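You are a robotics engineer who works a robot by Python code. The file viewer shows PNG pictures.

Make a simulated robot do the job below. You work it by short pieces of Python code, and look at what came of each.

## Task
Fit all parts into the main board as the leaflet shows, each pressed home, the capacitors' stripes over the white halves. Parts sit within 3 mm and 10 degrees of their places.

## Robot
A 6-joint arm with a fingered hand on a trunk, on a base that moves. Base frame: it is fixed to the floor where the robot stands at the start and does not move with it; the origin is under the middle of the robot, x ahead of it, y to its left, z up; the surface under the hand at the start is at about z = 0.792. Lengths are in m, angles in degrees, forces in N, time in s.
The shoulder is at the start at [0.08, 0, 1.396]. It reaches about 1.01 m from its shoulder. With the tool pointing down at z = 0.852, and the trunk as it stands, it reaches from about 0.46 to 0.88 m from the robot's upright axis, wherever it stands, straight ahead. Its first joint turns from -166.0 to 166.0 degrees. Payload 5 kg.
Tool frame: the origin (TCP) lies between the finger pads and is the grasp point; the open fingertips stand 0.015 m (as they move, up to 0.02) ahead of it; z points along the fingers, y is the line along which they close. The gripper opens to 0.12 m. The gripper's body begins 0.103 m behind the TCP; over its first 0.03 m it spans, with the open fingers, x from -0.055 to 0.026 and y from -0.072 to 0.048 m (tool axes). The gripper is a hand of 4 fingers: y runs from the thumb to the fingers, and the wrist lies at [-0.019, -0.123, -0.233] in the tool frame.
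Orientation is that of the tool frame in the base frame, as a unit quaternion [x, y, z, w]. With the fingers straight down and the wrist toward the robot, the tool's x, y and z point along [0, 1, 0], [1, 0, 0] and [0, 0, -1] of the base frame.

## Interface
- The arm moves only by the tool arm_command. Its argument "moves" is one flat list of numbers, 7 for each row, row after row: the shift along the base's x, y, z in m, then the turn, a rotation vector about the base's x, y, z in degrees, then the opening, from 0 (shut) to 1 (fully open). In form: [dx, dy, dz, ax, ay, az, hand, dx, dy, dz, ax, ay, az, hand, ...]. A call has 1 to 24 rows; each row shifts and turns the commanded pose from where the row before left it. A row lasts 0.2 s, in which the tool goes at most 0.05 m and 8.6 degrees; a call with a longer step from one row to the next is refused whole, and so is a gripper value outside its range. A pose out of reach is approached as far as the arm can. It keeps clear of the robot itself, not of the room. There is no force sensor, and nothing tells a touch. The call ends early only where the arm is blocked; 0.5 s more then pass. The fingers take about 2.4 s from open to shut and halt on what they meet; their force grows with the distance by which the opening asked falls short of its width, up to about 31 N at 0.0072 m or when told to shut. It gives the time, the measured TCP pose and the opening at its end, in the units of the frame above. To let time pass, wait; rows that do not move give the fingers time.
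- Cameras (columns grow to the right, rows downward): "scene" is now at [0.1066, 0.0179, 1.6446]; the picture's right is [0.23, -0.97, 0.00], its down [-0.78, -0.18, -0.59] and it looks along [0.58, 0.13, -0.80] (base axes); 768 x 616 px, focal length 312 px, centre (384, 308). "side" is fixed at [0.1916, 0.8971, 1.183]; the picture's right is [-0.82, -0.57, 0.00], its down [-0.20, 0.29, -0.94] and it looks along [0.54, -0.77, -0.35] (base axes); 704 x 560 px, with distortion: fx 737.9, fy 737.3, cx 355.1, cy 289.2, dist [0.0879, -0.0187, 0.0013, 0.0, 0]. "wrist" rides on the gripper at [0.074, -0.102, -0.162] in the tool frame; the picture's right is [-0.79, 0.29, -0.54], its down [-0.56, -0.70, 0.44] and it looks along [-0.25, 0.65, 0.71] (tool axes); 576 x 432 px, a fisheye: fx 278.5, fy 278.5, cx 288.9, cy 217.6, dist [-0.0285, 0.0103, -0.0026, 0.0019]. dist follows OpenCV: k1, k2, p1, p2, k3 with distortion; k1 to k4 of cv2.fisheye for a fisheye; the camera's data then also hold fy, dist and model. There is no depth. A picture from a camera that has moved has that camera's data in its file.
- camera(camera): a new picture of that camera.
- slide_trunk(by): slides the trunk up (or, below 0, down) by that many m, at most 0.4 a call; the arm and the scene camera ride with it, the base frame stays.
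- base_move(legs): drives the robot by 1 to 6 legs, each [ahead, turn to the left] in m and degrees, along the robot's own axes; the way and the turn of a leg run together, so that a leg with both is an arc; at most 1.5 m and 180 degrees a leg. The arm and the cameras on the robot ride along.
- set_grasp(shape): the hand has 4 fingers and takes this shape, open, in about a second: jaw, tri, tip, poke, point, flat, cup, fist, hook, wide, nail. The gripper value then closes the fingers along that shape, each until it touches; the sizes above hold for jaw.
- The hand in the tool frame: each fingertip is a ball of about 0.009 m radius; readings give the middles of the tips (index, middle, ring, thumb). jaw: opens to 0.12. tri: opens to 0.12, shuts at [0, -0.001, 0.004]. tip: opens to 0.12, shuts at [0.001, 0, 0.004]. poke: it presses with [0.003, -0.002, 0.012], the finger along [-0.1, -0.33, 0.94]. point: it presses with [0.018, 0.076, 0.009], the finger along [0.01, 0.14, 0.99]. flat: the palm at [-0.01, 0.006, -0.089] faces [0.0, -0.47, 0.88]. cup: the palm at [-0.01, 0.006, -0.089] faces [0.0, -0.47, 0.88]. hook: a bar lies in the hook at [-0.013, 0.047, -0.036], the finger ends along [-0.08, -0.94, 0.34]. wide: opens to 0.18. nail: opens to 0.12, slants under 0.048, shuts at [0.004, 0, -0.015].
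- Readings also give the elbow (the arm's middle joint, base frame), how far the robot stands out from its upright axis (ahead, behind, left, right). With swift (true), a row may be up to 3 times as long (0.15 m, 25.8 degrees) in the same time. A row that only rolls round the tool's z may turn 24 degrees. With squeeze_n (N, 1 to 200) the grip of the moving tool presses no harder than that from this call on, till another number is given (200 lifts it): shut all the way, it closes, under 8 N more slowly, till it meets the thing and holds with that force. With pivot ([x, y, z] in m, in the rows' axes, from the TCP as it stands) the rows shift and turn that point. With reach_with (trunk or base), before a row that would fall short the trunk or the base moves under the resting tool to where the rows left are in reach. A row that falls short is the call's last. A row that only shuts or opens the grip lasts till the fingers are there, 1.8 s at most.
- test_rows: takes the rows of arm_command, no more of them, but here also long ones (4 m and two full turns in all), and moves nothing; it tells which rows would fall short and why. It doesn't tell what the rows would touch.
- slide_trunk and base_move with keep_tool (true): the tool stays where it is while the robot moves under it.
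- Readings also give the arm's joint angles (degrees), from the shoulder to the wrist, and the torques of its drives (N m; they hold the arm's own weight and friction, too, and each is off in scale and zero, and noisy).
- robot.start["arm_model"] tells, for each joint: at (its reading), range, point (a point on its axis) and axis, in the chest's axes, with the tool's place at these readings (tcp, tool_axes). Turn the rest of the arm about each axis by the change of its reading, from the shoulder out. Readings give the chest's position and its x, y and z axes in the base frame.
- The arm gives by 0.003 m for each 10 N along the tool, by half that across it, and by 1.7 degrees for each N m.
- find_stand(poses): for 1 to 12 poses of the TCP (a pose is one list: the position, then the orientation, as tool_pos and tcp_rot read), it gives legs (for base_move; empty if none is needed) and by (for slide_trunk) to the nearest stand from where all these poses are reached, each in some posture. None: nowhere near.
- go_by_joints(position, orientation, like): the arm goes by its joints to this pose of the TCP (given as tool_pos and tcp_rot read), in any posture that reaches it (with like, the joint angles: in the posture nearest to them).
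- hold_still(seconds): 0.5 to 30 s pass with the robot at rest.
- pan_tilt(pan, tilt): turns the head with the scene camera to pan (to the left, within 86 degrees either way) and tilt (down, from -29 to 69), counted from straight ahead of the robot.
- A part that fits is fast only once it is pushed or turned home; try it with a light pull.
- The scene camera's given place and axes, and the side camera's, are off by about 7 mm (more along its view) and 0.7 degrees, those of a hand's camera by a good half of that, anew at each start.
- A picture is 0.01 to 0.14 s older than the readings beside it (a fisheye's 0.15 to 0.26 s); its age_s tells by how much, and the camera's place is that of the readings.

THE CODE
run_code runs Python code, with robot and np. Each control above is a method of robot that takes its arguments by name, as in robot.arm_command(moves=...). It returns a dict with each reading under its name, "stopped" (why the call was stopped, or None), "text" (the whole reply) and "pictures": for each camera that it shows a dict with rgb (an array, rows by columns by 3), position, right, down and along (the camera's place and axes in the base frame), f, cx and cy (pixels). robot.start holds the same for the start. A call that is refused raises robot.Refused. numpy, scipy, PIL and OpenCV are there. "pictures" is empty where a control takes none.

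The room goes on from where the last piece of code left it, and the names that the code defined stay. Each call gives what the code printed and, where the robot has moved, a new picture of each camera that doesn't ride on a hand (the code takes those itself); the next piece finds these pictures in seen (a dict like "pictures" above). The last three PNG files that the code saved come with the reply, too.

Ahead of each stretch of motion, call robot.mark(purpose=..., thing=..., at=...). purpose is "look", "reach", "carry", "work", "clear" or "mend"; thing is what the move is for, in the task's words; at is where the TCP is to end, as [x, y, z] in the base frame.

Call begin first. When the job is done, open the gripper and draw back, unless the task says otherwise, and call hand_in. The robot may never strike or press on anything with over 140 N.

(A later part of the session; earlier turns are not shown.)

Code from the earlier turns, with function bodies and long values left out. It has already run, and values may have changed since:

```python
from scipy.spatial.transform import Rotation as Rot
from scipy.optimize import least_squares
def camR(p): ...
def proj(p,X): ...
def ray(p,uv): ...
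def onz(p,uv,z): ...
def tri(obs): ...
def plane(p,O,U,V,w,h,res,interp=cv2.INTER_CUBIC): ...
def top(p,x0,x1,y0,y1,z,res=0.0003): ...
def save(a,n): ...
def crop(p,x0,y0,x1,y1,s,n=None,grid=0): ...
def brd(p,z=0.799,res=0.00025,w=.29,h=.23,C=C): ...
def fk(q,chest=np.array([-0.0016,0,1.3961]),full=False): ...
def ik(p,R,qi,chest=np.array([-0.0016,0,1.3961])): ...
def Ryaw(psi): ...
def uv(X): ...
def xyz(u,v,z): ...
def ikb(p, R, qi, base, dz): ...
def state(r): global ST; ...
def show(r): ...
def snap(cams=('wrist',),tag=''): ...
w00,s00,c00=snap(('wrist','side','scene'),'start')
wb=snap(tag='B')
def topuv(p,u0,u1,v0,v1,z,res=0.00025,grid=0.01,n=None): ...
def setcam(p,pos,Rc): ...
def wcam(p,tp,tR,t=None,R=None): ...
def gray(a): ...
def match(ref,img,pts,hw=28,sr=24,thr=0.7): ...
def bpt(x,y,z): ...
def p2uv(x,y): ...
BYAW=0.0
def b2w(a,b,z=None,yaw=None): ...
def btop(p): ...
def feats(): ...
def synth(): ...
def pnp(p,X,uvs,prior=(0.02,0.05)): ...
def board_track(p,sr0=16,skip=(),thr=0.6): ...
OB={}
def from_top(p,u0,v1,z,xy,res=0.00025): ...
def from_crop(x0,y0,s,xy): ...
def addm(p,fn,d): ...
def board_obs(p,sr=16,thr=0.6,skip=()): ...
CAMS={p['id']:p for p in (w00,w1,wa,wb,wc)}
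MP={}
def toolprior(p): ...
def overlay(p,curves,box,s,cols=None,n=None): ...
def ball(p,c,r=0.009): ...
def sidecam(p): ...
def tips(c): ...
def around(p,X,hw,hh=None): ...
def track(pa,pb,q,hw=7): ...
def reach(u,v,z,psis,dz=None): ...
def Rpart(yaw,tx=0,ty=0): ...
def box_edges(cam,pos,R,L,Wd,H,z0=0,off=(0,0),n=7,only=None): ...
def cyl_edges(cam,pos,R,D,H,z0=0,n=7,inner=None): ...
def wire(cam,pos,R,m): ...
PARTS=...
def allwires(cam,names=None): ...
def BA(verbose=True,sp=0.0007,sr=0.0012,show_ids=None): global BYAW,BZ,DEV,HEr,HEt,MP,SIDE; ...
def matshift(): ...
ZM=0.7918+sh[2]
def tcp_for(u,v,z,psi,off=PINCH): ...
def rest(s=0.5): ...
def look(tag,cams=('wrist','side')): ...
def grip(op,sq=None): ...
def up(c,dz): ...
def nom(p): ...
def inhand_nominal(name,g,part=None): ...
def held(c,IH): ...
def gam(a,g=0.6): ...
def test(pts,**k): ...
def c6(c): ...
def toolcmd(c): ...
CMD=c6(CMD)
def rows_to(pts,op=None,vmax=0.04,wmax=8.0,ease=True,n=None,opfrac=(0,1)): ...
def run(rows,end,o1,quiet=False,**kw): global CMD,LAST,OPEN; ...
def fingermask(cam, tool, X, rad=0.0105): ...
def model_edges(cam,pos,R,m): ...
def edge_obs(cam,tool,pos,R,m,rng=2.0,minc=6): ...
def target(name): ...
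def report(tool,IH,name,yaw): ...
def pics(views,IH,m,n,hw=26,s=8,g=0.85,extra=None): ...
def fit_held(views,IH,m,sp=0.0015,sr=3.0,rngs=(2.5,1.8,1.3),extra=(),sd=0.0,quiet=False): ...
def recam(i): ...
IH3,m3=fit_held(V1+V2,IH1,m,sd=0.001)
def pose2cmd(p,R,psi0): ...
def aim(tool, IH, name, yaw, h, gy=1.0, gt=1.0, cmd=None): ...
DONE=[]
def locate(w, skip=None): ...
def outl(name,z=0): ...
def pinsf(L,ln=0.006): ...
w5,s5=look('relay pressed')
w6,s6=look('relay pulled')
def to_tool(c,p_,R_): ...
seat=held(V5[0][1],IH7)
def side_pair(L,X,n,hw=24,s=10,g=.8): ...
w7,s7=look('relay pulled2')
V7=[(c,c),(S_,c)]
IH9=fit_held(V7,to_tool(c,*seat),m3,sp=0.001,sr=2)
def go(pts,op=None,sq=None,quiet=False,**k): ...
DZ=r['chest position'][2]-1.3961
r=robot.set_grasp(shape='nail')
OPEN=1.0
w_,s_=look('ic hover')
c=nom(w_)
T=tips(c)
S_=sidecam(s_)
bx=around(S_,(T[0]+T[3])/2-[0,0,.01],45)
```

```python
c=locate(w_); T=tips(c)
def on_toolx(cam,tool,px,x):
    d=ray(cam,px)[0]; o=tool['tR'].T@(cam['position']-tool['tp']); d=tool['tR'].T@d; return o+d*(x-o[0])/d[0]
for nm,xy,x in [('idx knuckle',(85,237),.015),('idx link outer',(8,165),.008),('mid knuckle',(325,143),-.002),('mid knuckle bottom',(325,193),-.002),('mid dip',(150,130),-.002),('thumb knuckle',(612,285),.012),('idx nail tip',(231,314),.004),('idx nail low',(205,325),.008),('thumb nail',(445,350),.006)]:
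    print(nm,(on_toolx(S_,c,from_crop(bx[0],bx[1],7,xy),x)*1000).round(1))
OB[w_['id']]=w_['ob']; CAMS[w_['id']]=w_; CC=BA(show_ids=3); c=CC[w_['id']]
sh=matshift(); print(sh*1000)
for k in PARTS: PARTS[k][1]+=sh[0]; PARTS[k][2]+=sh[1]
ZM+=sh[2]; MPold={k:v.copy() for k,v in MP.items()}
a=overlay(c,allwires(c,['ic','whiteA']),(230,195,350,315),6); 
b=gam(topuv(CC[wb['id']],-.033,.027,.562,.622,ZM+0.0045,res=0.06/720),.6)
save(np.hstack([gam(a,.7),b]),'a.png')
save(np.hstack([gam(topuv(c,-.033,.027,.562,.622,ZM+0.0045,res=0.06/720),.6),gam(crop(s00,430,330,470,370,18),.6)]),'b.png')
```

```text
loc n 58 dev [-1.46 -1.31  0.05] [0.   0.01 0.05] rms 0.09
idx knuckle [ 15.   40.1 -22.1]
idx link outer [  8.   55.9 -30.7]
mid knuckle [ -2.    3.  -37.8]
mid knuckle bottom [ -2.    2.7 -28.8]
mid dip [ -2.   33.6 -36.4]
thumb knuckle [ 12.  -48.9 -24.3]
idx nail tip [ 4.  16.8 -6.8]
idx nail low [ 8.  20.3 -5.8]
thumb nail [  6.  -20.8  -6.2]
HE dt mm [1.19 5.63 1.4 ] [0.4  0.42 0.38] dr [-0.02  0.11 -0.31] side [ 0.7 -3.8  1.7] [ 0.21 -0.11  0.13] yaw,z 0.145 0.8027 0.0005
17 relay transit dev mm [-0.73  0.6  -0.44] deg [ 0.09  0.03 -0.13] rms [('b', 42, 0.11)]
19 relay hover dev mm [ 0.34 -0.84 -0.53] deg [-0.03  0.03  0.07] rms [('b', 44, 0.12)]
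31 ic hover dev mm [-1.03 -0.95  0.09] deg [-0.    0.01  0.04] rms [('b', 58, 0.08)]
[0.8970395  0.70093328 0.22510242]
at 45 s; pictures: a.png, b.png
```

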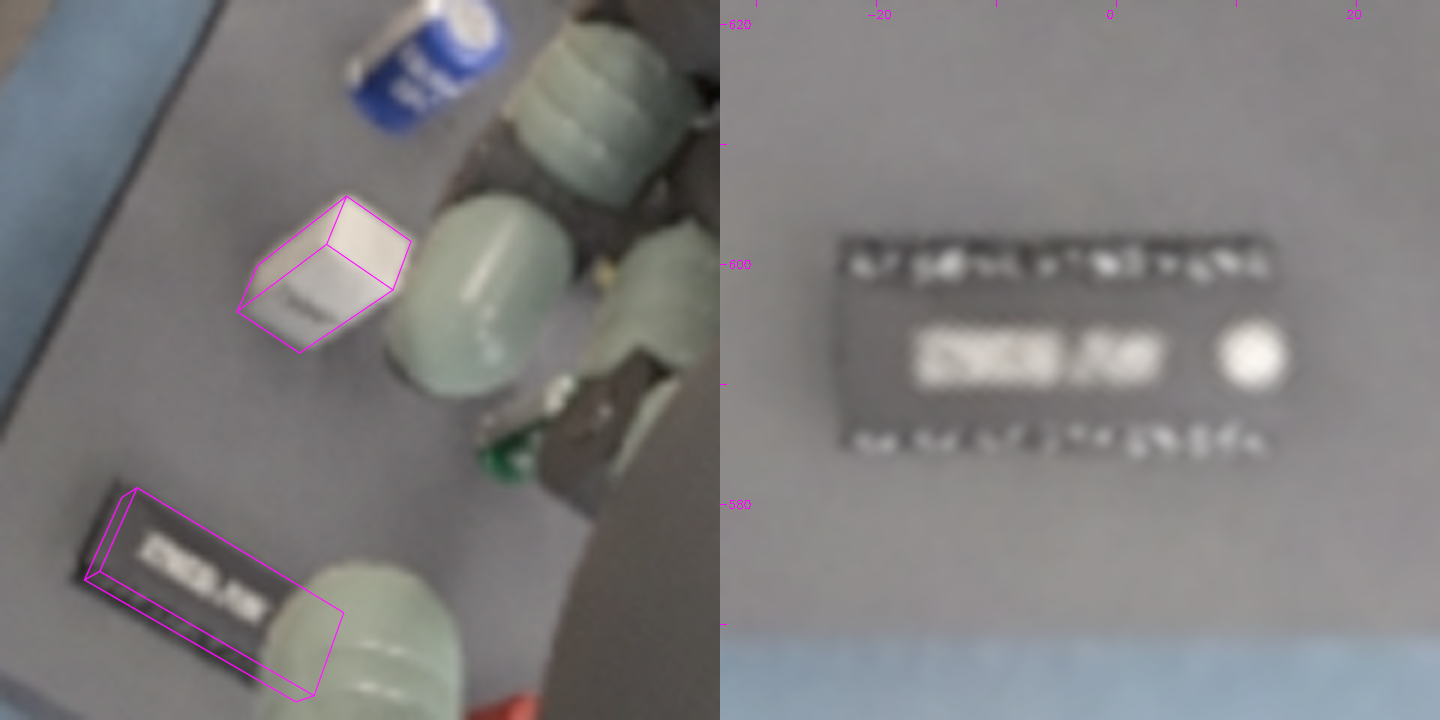

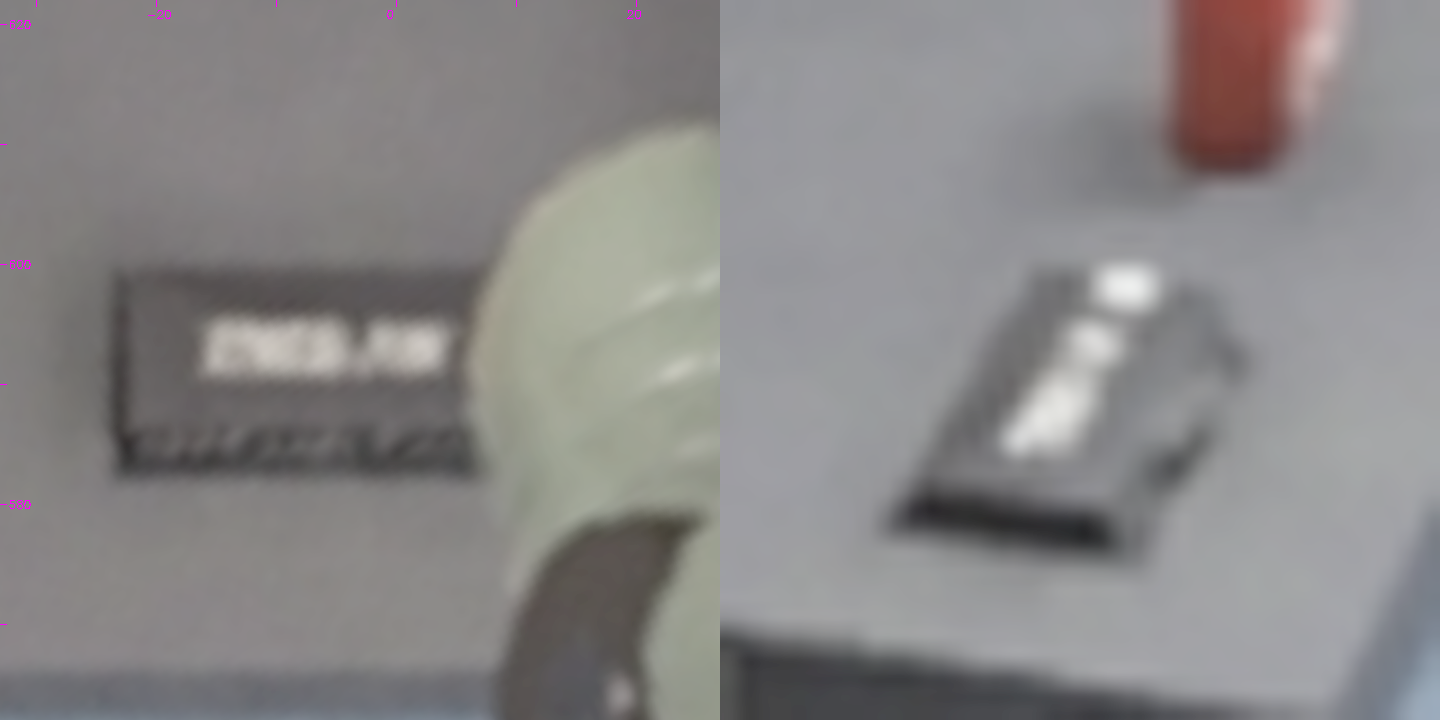

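```python
PARTS['ic']=[('box',.037,.013,.004),-.0033,.5928,180]
NAIL=np.array([0.0037,-0.0005,-0.006])
g=tcp_for(0.0017+0.001,.5928+0.001,ZM,-12,NAIL); print(g)
robot.mark(purpose='reach',thing='chip',at=xyz(*g[:3]).tolist())
go([up(g,0.026),up(g,0.004)],vmax=0.01)
w_,s_=look('ic open'); c=locate(w_); S_=sidecam(s_); T=tips(c); print(ST['fingertips'])
a=overlay(c,allwires(c,['ic','whiteA','greenA']),(240,170,370,340),5); b=crop(c,240,170,370,340,5); save(gam(np.hstack([a,b]),.6),'a.png')
save(gam(crop(s_,385,285,505,375,10),.7),'b.png')
```

```text
[ 6.42310197e-03  5.93519801e-01  7.85882038e-01 -1.20000000e+01]
t 46.6 cmd [  6.4 593.5 789.9] [-12.   0.   0.] err [-1.3 -2.2 -1.1] w 0.0277 tq [2.23, 6.8, -1.86, 11.15, -0.88, 0.81, 0.0] trunk 0.077
loc n 45 dev [-1.1  -1.48 -0.33] [-0.08  0.05  0.08] rms 0.08
[[0.0039, 0.0228, -0.0152], [-0.0122, -0.0041, -0.0556], [-0.0329, -0.0082, -0.0652], [0.0034, -0.0239, -0.0178]]
at 47 s; pictures: scene, side, a.png, b.png
```

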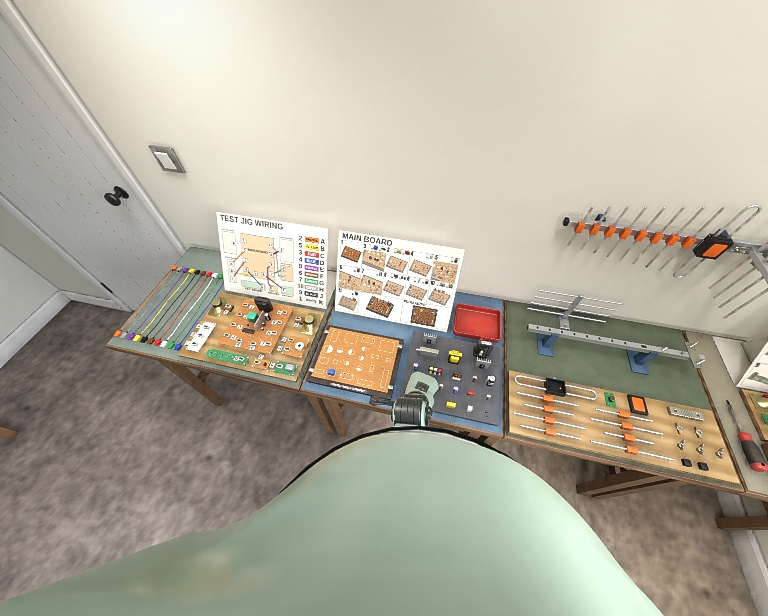

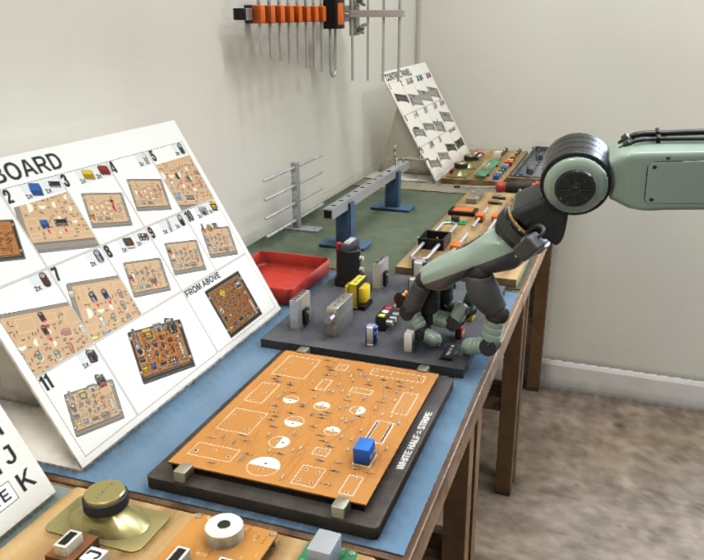

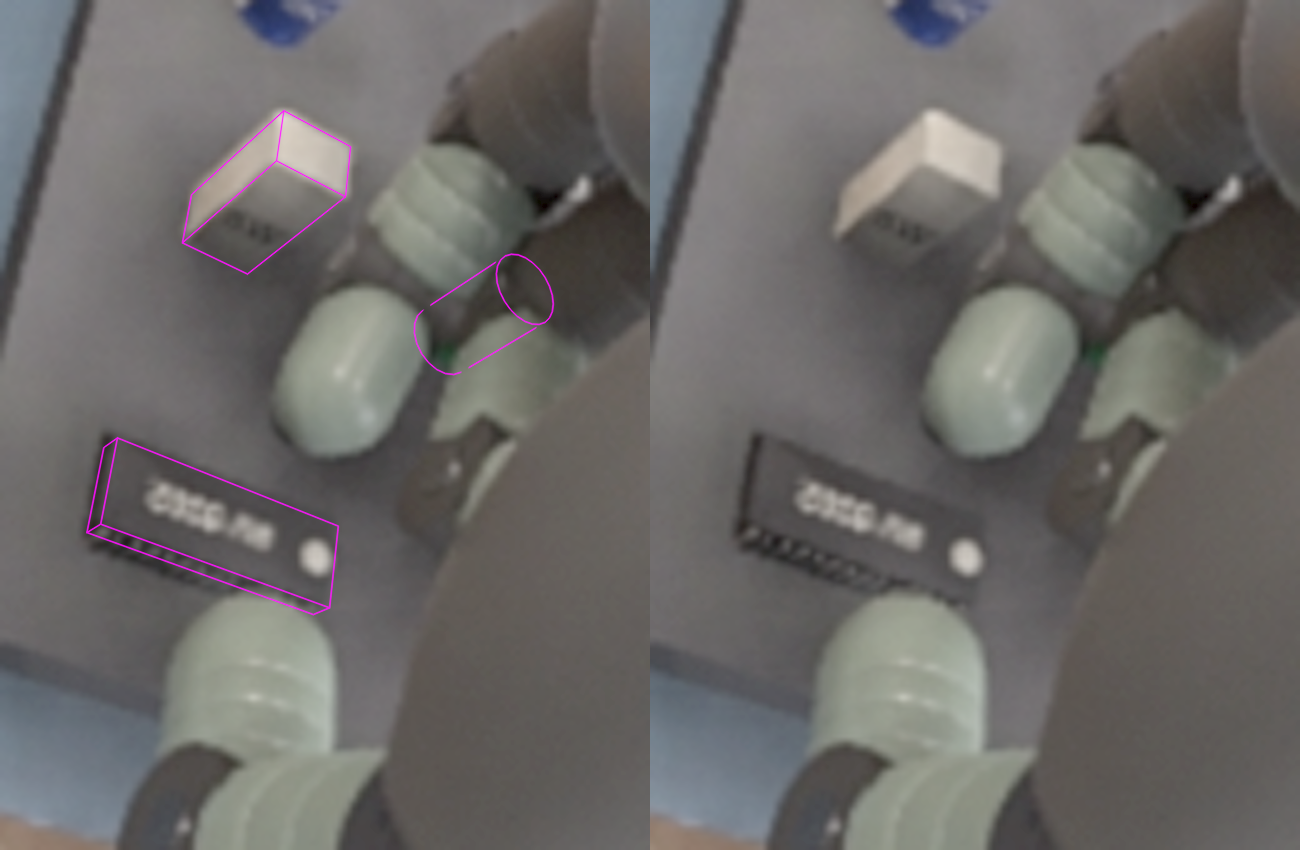

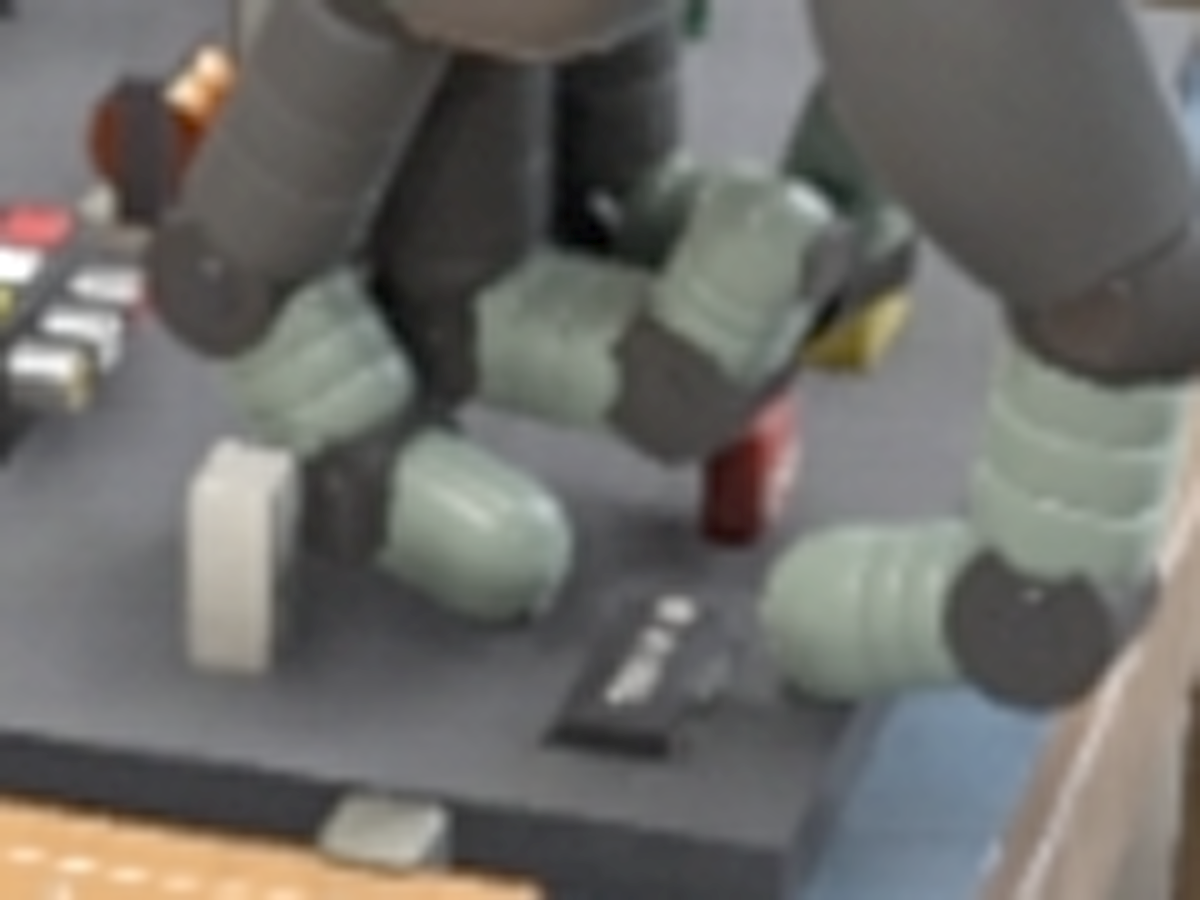

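```python
g=c6(g)+[0,0.0004,-0.0002,0,0,0]
go([g],vmax=0.004)
grip(0,5)
wA,sA=look('ic shut'); cA=locate(wA); print(ST['width'],ST['fingertips'])
robot.mark(purpose='carry',thing='chip',at=xyz(-.219,.611,.80).tolist())
go([up(g,0.008),up(g,0.016),up(g,0.032)],vmax=0.008,ease=False)
w_,s_=look('ic lifted'); c=locate(w_); S_=sidecam(s_); print(ST['width'],ST['fingertips'])
IH=to_tool(cA,xyz(*PARTS['ic'][1:3],ZM),Rpart(180)); m=PARTS['ic'][0]
pics([(cA,cA),(sidecam(sA),cA),(c,c),(S_,c)],IH,m,'a.png',hw=34,s=5,g=.6)
save(gam(crop(s_,405,280,495,370,10),.7),'b.png')
```

```text
t 48.2 cmd [  6.4 593.9 785.7] [-12.   0.   0.] err [-1.  -0.6  1.1] w 0.0273 tq [2.18, 5.53, -1.91, 9.78, -0.66, 0.55, 0.0] trunk 0.077
t 49.5 cmd [  6.4 593.9 785.7] [-12.   0.   0.] err [-1.2 -0.1  1. ] w 0.0098 tq [2.21, 5.25, -1.79, 9.22, -0.75, 0.18, -0.03] trunk 0.077
loc n 45 dev [-1.48 -0.2   0.79] [0.02 0.11 0.11] rms 0.1
0.0093 [[0.0051, 0.0121, -0.0153], [-0.0115, -0.0051, -0.0639], [-0.0333, -0.0085, -0.0727], [0.0027, -0.0159, -0.0172]]
t 51.2 cmd [  6.4 593.9 817.7] [-12.   0.   0.] err [-0.8 -1.7 -1.1] w 0.0076 tq [2.22, 7.13, -1.88, 10.99, -0.73, 0.8, 0.01] trunk 0.077
loc n 50 dev [-1.26 -0.9  -0.92] [-0.09  0.03  0.09] rms 0.08
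0.0076 [[0.0052, 0.0106, -0.0151], [-0.0115, -0.003, -0.0678], [-0.0328, -0.0065, -0.0761], [0.0035, -0.0171, -0.0176]]
at 52 s; pictures: scene, side, a.png, b.png
```

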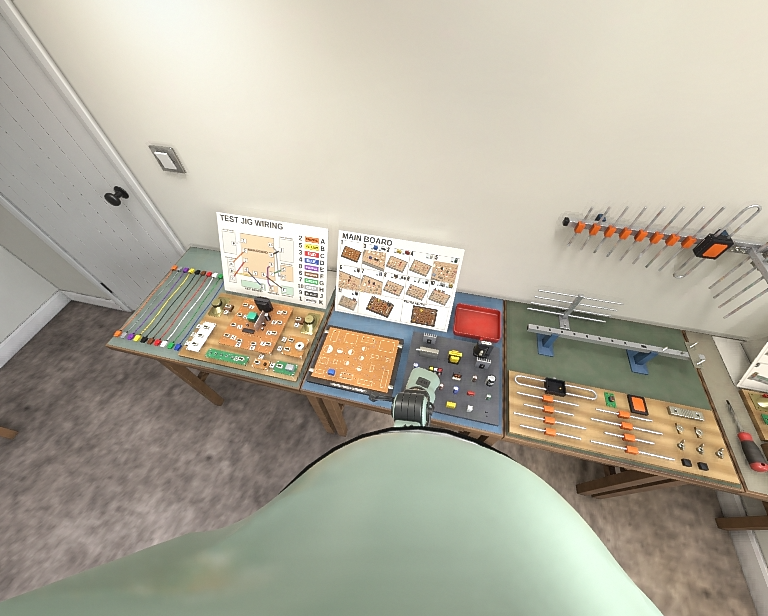

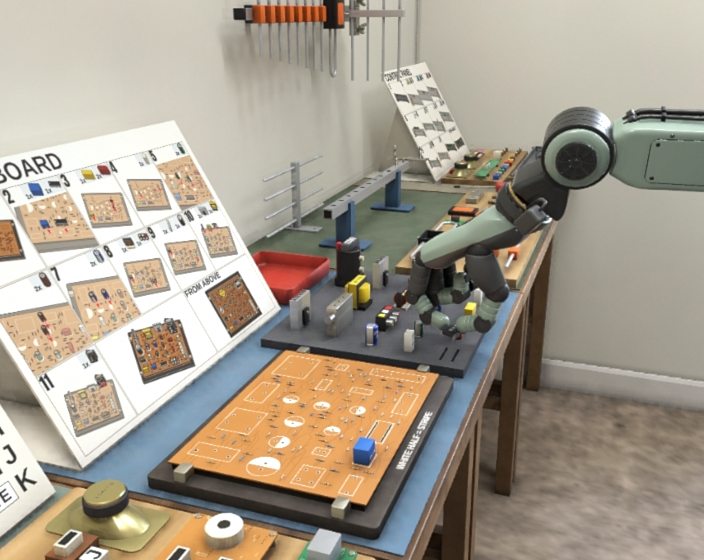

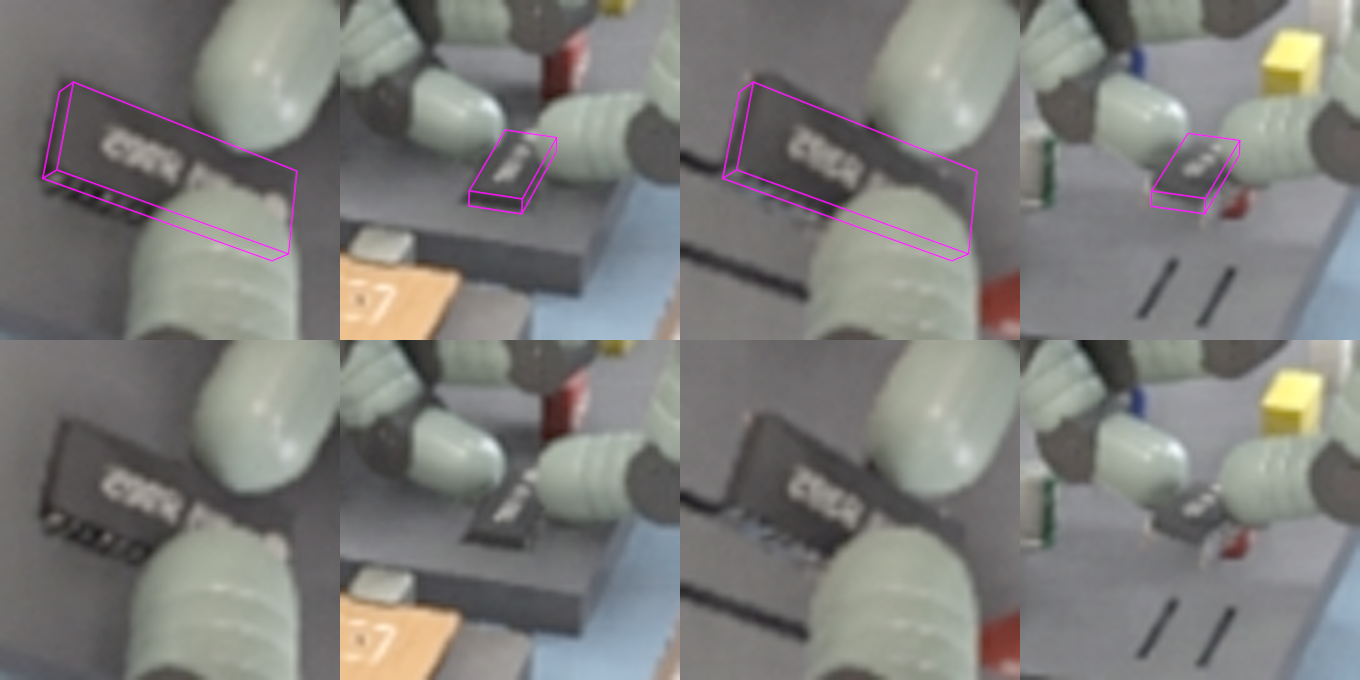

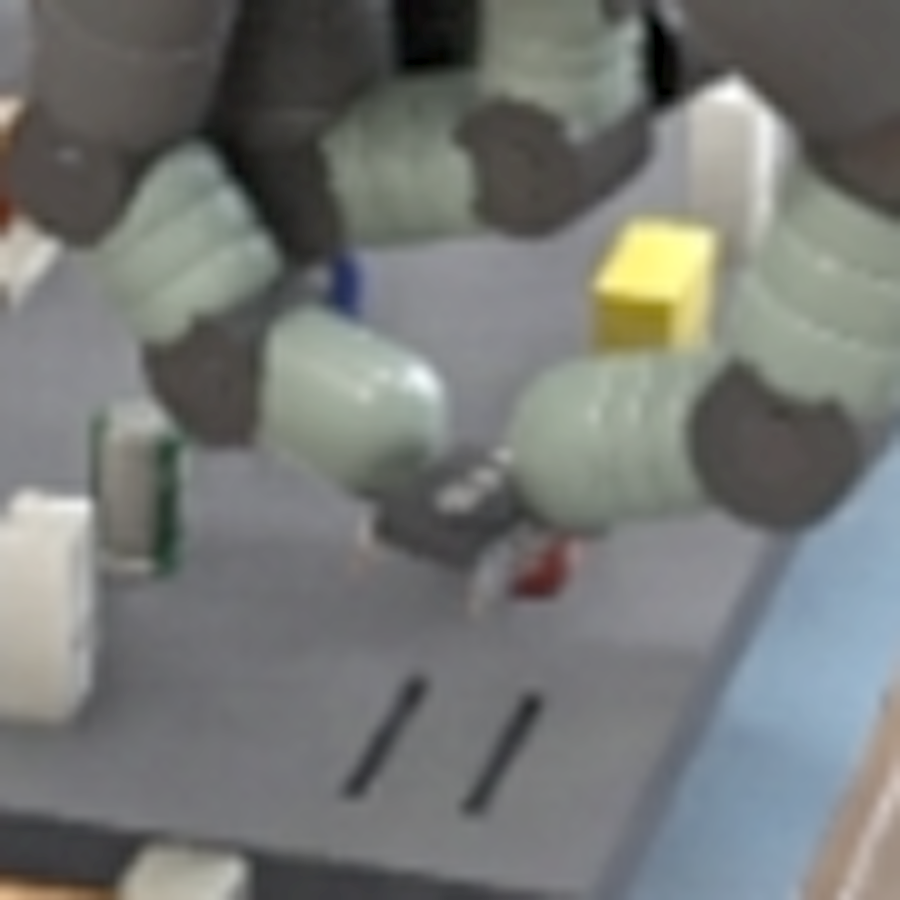

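```python
go([up(CMD,0.012)+[-0.012,0,0,6,0,0],[-0.13,0.612,0.832,20]],vmax=0.025)
w_,s_=look('ic transit'); c=locate(w_); S_=sidecam(s_); print(ST['width'],ST['fingertips'])
V1=[(c,c),(S_,c)]
Rz=Rot.from_euler('z',10,degrees=True).as_matrix(); pv=np.array([0.004,-0.003,-0.008])
IHa=(pv+Rz@(IH[0]-pv),Rz@IH[1])
pics(V1,IHa,m,'a.png',hw=30,s=10,g=.7)
```

```text
t 53.5 cmd [-130.  612.  832.] [20.  0.  0.] err [-2.  -2.3 -1.2] w 0.0076 tq [2.53, 9.91, -2.09, 11.15, -0.31, 0.98, 0.01] trunk 0.077
loc n 41 dev [-1.23 -1.41 -0.94] [-0.13 -0.11  0.02] rms 0.09
0.0076 [[0.0052, 0.0106, -0.0151], [-0.0115, -0.003, -0.0678], [-0.0328, -0.0065, -0.0761], [0.0035, -0.0171, -0.0176]]
at 54 s; pictures: scene, side, a.png
```

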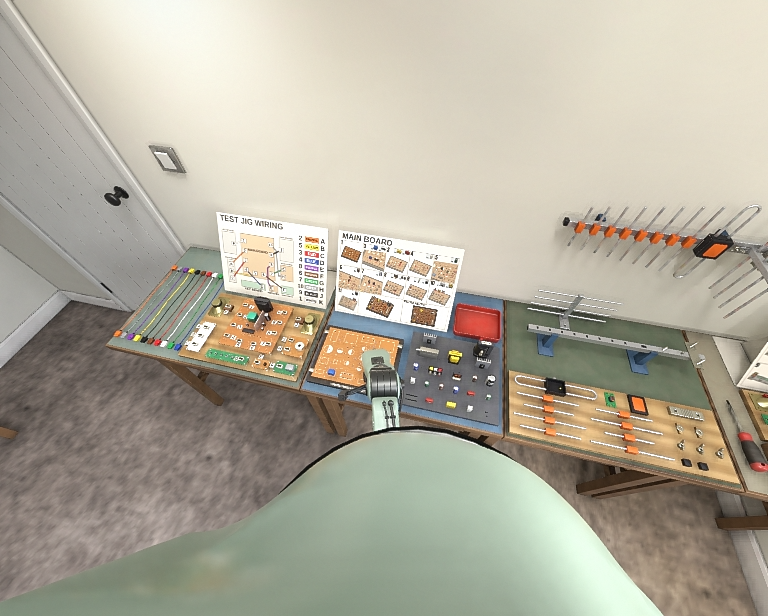

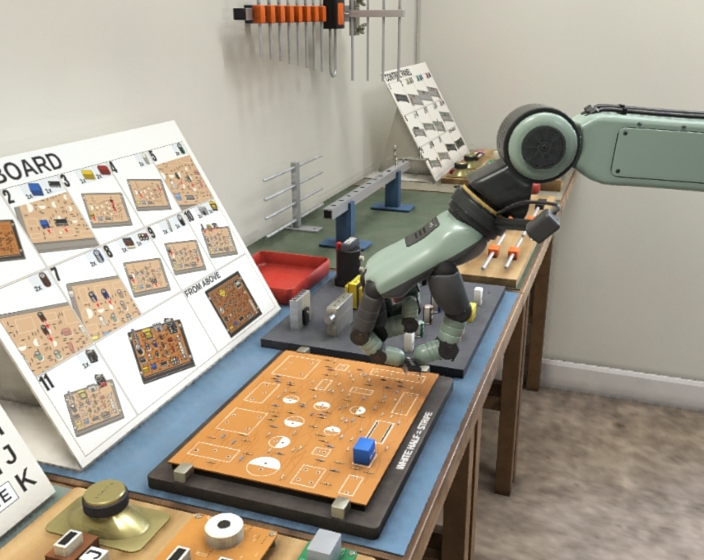

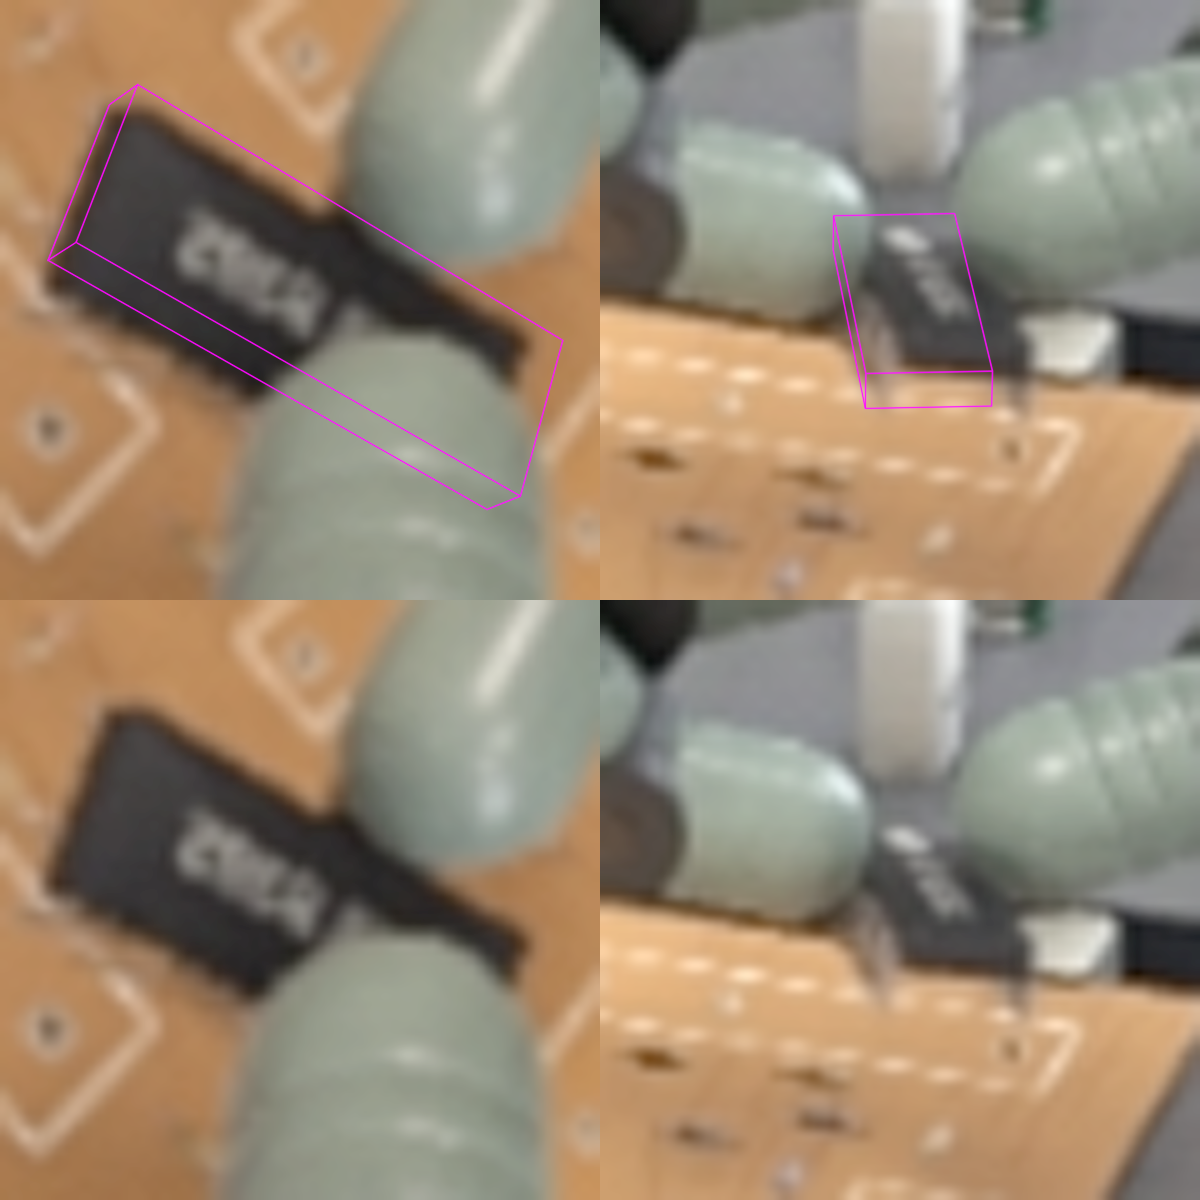

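```python
m=('box',.0365,.013,.004); L_,W_,H_=m[1:]
def boxes(views,IH,m,hw):
    H=m[3] if m[0]=='box' else m[2]
    return [around(c,held(t,IH)[0]+held(t,IH)[1][:,2]*H*.4,hw) for c,t in views]
B=boxes(V1,IHa,PARTS['ic'][0],30)
def kp(vi,X,xy,sg=0.4,views=None,Bx=None,s=10):
    v=(views or V1)[vi]; b=(Bx or B)[vi]; return (v[0],v[1],X,from_crop(b[0],b[1],s,xy),sg)
EX=[kp(0,(L_/2,-W_/2,H_),(140,106),.6),kp(0,(L_/2,-W_/2,0),(106,108),.6),kp(0,(L_/2,W_/2,0),(46,287),.6),kp(0,(-L_/2,-W_/2,H_),(530,343),.6),kp(0,(.013,0,H_),(180,238),.6),
    kp(1,(-.015,0,H_),(303,240),.3),kp(1,(.013,0,H_),(353,315),.6),kp(1,(L_/2,-W_/2,0),(296,366),.6),kp(1,(L_/2,W_/2,0),(425,373),.6)]
def fit_kp(IH,EX,sp=0.01,sr=20):
    pose=lambda x:(IH[0]+x[:3],Rot.from_rotvec(x[3:]).as_matrix()@IH[1])
    def f(x): return np.concatenate([(proj(c,held(t,pose(x))[0]+held(t,pose(x))[1]@np.array(X))-px)/sg for c,t,X,px,sg in EX]+[x[:3]/sp,x[3:]/np.radians(sr)])
    s=least_squares(f,np.zeros(6),x_scale=[.001]*3+[.03]*3); print('kp res',s.fun[:-6].round(1)); return pose(s.x)
IHb=fit_kp(IHa,EX)
IHc=fit_held(V1,IHb,m,extra=EX,rngs=(1.5,1.2))
for I in (IHb,IHc): print((I[0]*1000).round(1),I[1].round(3)); report(c,I,'ic',200)
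icx=lambda p_,R_:[np.array([p_+R_@[a,b,.002],p_+R_@[a,b,-.005]]) for a in (-.0165,.0165) for b in(-.0075,.0075)]+[p_+np.stack([-.015+.0025*np.cos(np.linspace(0,6.3,14)),.0025*np.sin(np.linspace(0,6.3,14)),np.full(14,H_)],1)@R_.T]
pics(V1,IHc,m,'a.png',hw=30,s=10,g=.7,extra=icx)
```

```text
kp res [ 0.9 -0.5  0.7  0.9  0.7  0.1  0.7 -0.7 -0.4 -1.8  0.7  0.6  0.9  0.9
  1.2  0.7  0.3  0.5]
fit: shift mm(tool) [ 0.21 -0.09  0.12] rot deg(tool) [ 0.9 -1.2  0.7] dims  n/med [(21, 0.16), (35, 0.3)]
[ 9.1 -3.8 -6.7] [[ 0.979 -0.113 -0.167]
 [-0.13  -0.987 -0.092]
 [-0.155  0.111 -0.982]]
ic foot off mm (u,v,z) [79.57 -8.3  35.1 ] yaw off 7.4 lean of axis to u,v deg [10.7 -1.5]
[ 9.2 -4.  -6.6] [[ 0.984 -0.103 -0.146]
 [-0.116 -0.99  -0.079]
 [-0.136  0.094 -0.986]]
ic foot off mm (u,v,z) [79.47 -8.47 34.97] yaw off 6.6 lean of axis to u,v deg [ 9.3 -1.3]
at 54 s; pictures: a.png
```

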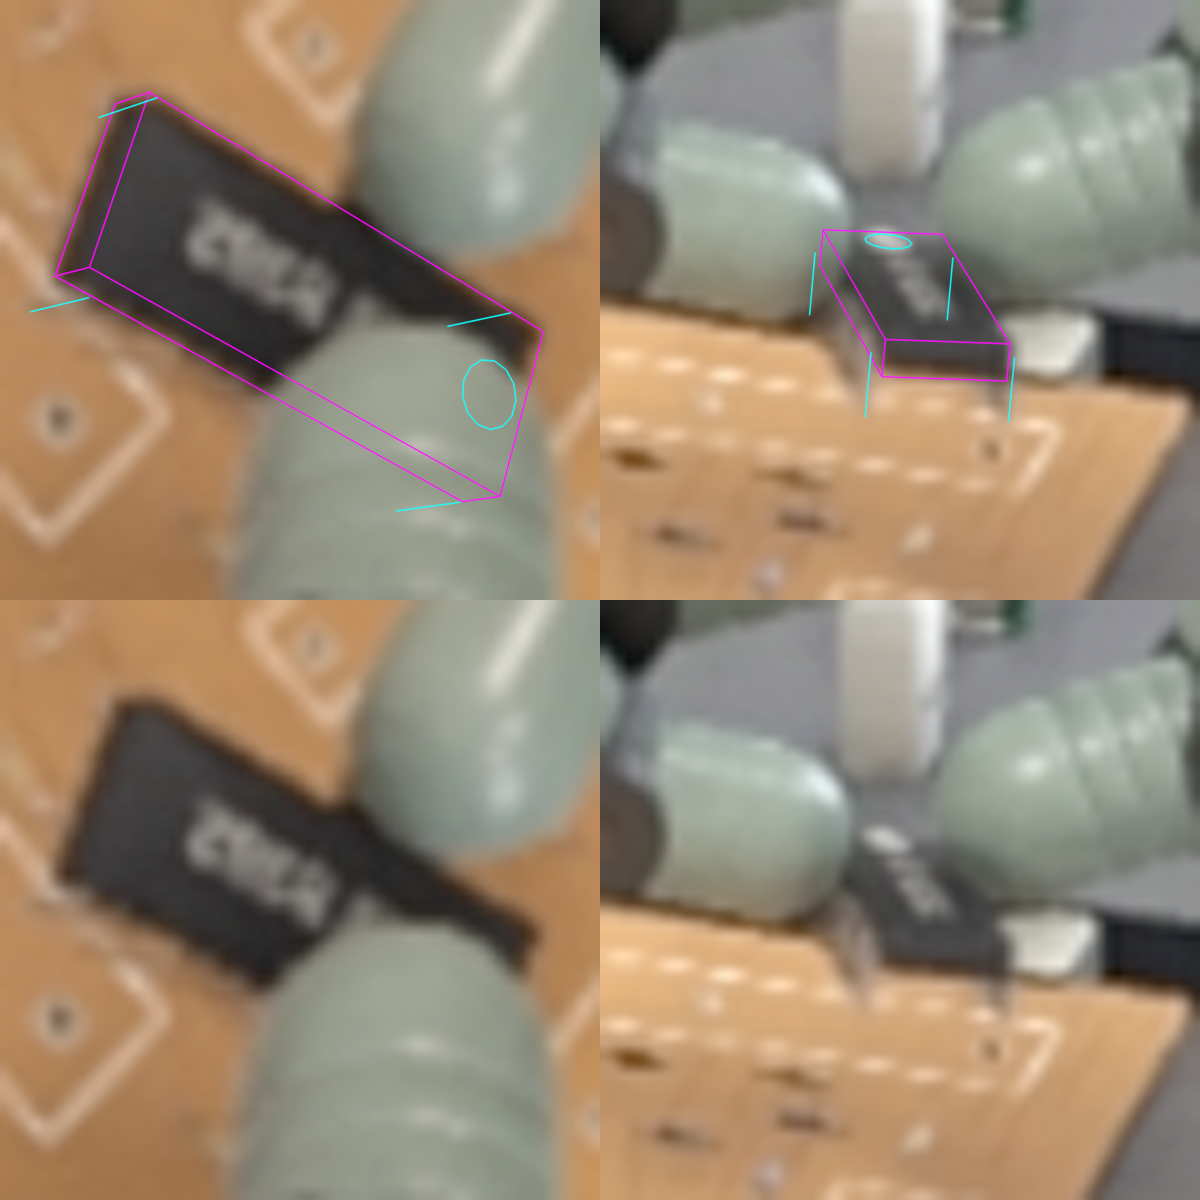

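```python
def aim(tool,IH,name,yaw,h,gy=1.0,gt=1.0,psi0=None,Rw=None):
    cmd=c6(tool['st']['cmd']); cp,cR=toolcmd(cmd)
    dp=tool['tp']-cp; dR=tool['tR']@cR.T    # how the real tool deviates from its command
    Rd=(Rpart(yaw+BYAW) if Rw is None else Rw)@IH[1].T
    t=pose2cmd(np.zeros(3),dR.T@Rd,cmd[3] if psi0 is None else psi0)
    if psi0 is None: t[3]=cmd[3]+gy*(t[3]-cmd[3]); t[4:]=cmd[4:]+gt*(t[4:]-cmd[4:])
    else: t[4:]*=gt
    Rd=dR@toolcmd(t)[1]
    t[:3]=uv(target(name)+[0,0,h]-Rd@IH[0]-dp); return t
def test(pts,**k):
    Pn=np.array([CMD]+[c6(p) for p in pts],float); rows=[]
    for a,b in zip(Pn[:-1],Pn[1:]):
        n=max(1,int(np.ceil(abs(b[3]-a[3])/30)))
        for i in range(n):
            (p0,R0_),(p1,R1_)=toolcmd(a+(b-a)*i/n),toolcmd(a+(b-a)*(i+1)/n); rows+=[*(p1-p0),*Rot.from_matrix(R1_@R0_.T).as_rotvec(degrees=True),OPEN]
    return robot.test_rows(moves=[float(x) for x in rows])['text'].split('\nfingertips')[0]
Rr=Rot.from_rotvec(np.radians(3)*IHc[1][:,0]).as_matrix()
for sgn in (1,-1):
    R2=Rot.from_rotvec(sgn*np.radians(3)*IHc[1][:,0]).as_matrix()@IHc[1]; print(sgn,R2[:,1].round(3))
    if abs(R2[2,1])<abs(IHc[1][2,1]): IHd=(IHc[0],R2)
t_=aim(c,IHd,'ic',0,0.014,psi0=175); print(t_)
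M1=np.array([-0.19,0.612,0.835,100,0,0]); M2=up(t_,0.012); M2[3]-=25
print(test([M1,M2,t_,up(t_,-0.018)]))
```

```text
1 [-0.111 -0.993  0.043]
-1 [-0.096 -0.985  0.146]
[ -0.22718434   0.61093998   0.81227891 173.59153132   2.56822541
   7.94362306]
every row is in reach
at 54 s; pictures: scene, side
```

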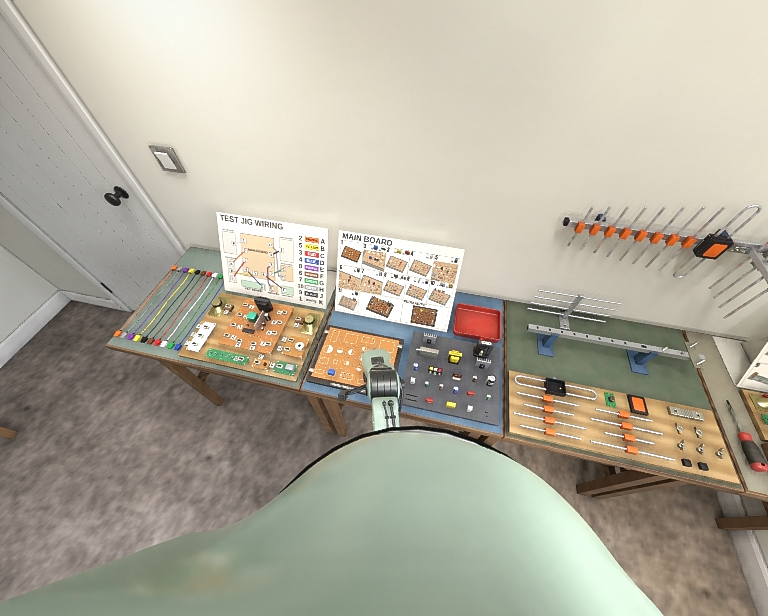

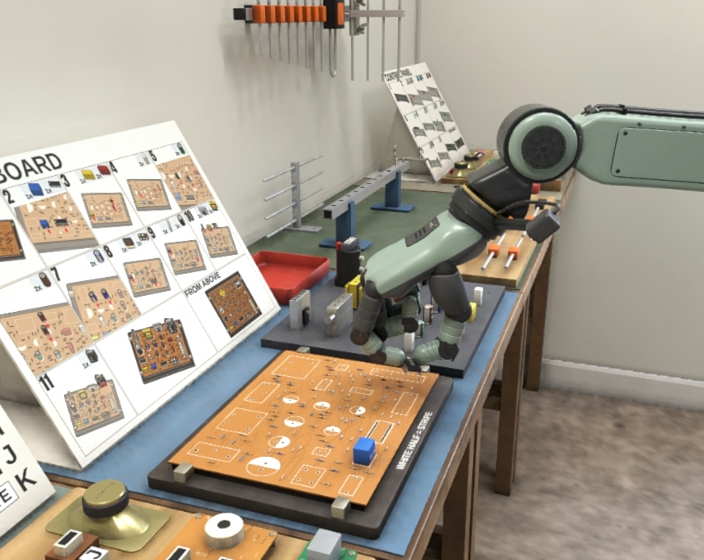

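```python
go([M1,M2,t_],vmax=0.02)
w_,s_=look('ic above'); c=locate(w_); S_=sidecam(s_); print(ST['width'],ST['fingertips'],ST['joint angles'])
V2=[(c,c),(S_,c)]
IHe=fit_held(V1+V2,IHd,m,extra=EX,rngs=(1.5,1.2)); report(c,IHe,'ic',0)
IHf=fit_held(V2,IHd,m,rngs=(1.5,1.2)); report(c,IHf,'ic',0)
pics(V2,IHe,m,'a.png',hw=34,s=9,g=.7,extra=icx)
```

```text
t 58.5 cmd [-227.2  610.9  812.3] [173.6   2.6   7.9] err [-0.9 -2.2 -2.5] w 0.0066 tq [2.32, 24.11, -1.87, 8.49, 0.15, -1.51, 0.14] trunk 0.077
loc n 30 dev [ 0.35 -1.22 -0.97] [-0.1  -0.05  0.07] rms 0.15
0.0066 [[0.0052, 0.0106, -0.0151], [-0.0115, -0.003, -0.0678], [-0.0328, -0.0065, -0.0761], [0.0031, -0.0162, -0.0161]] [-22.7, 29.2, 0.0, 50.4, 23.7, -107.5, -152.0]
fit: shift mm(tool) [-0.02  0.04  0.36] rot deg(tool) [-1.8  0.8 -0.5] dims  n/med [(21, 0.16), (36, 0.31), (20, 0.33), (32, 0.42)]
ic foot off mm (u,v,z) [ 1.54  0.1  13.6 ] yaw off 0.8 lean of axis to u,v deg [-0.6  1.7]
fit: shift mm(tool) [ 0.42 -0.44  0.18] rot deg(tool) [-0.4  2.2 -2.2] dims  n/med [(26, 0.25), (31, 0.37)]
ic foot off mm (u,v,z) [ 2.13  0.59 13.73] yaw off 2.3 lean of axis to u,v deg [-2.2  0.3]
at 59 s; pictures: scene, side, a.png
```

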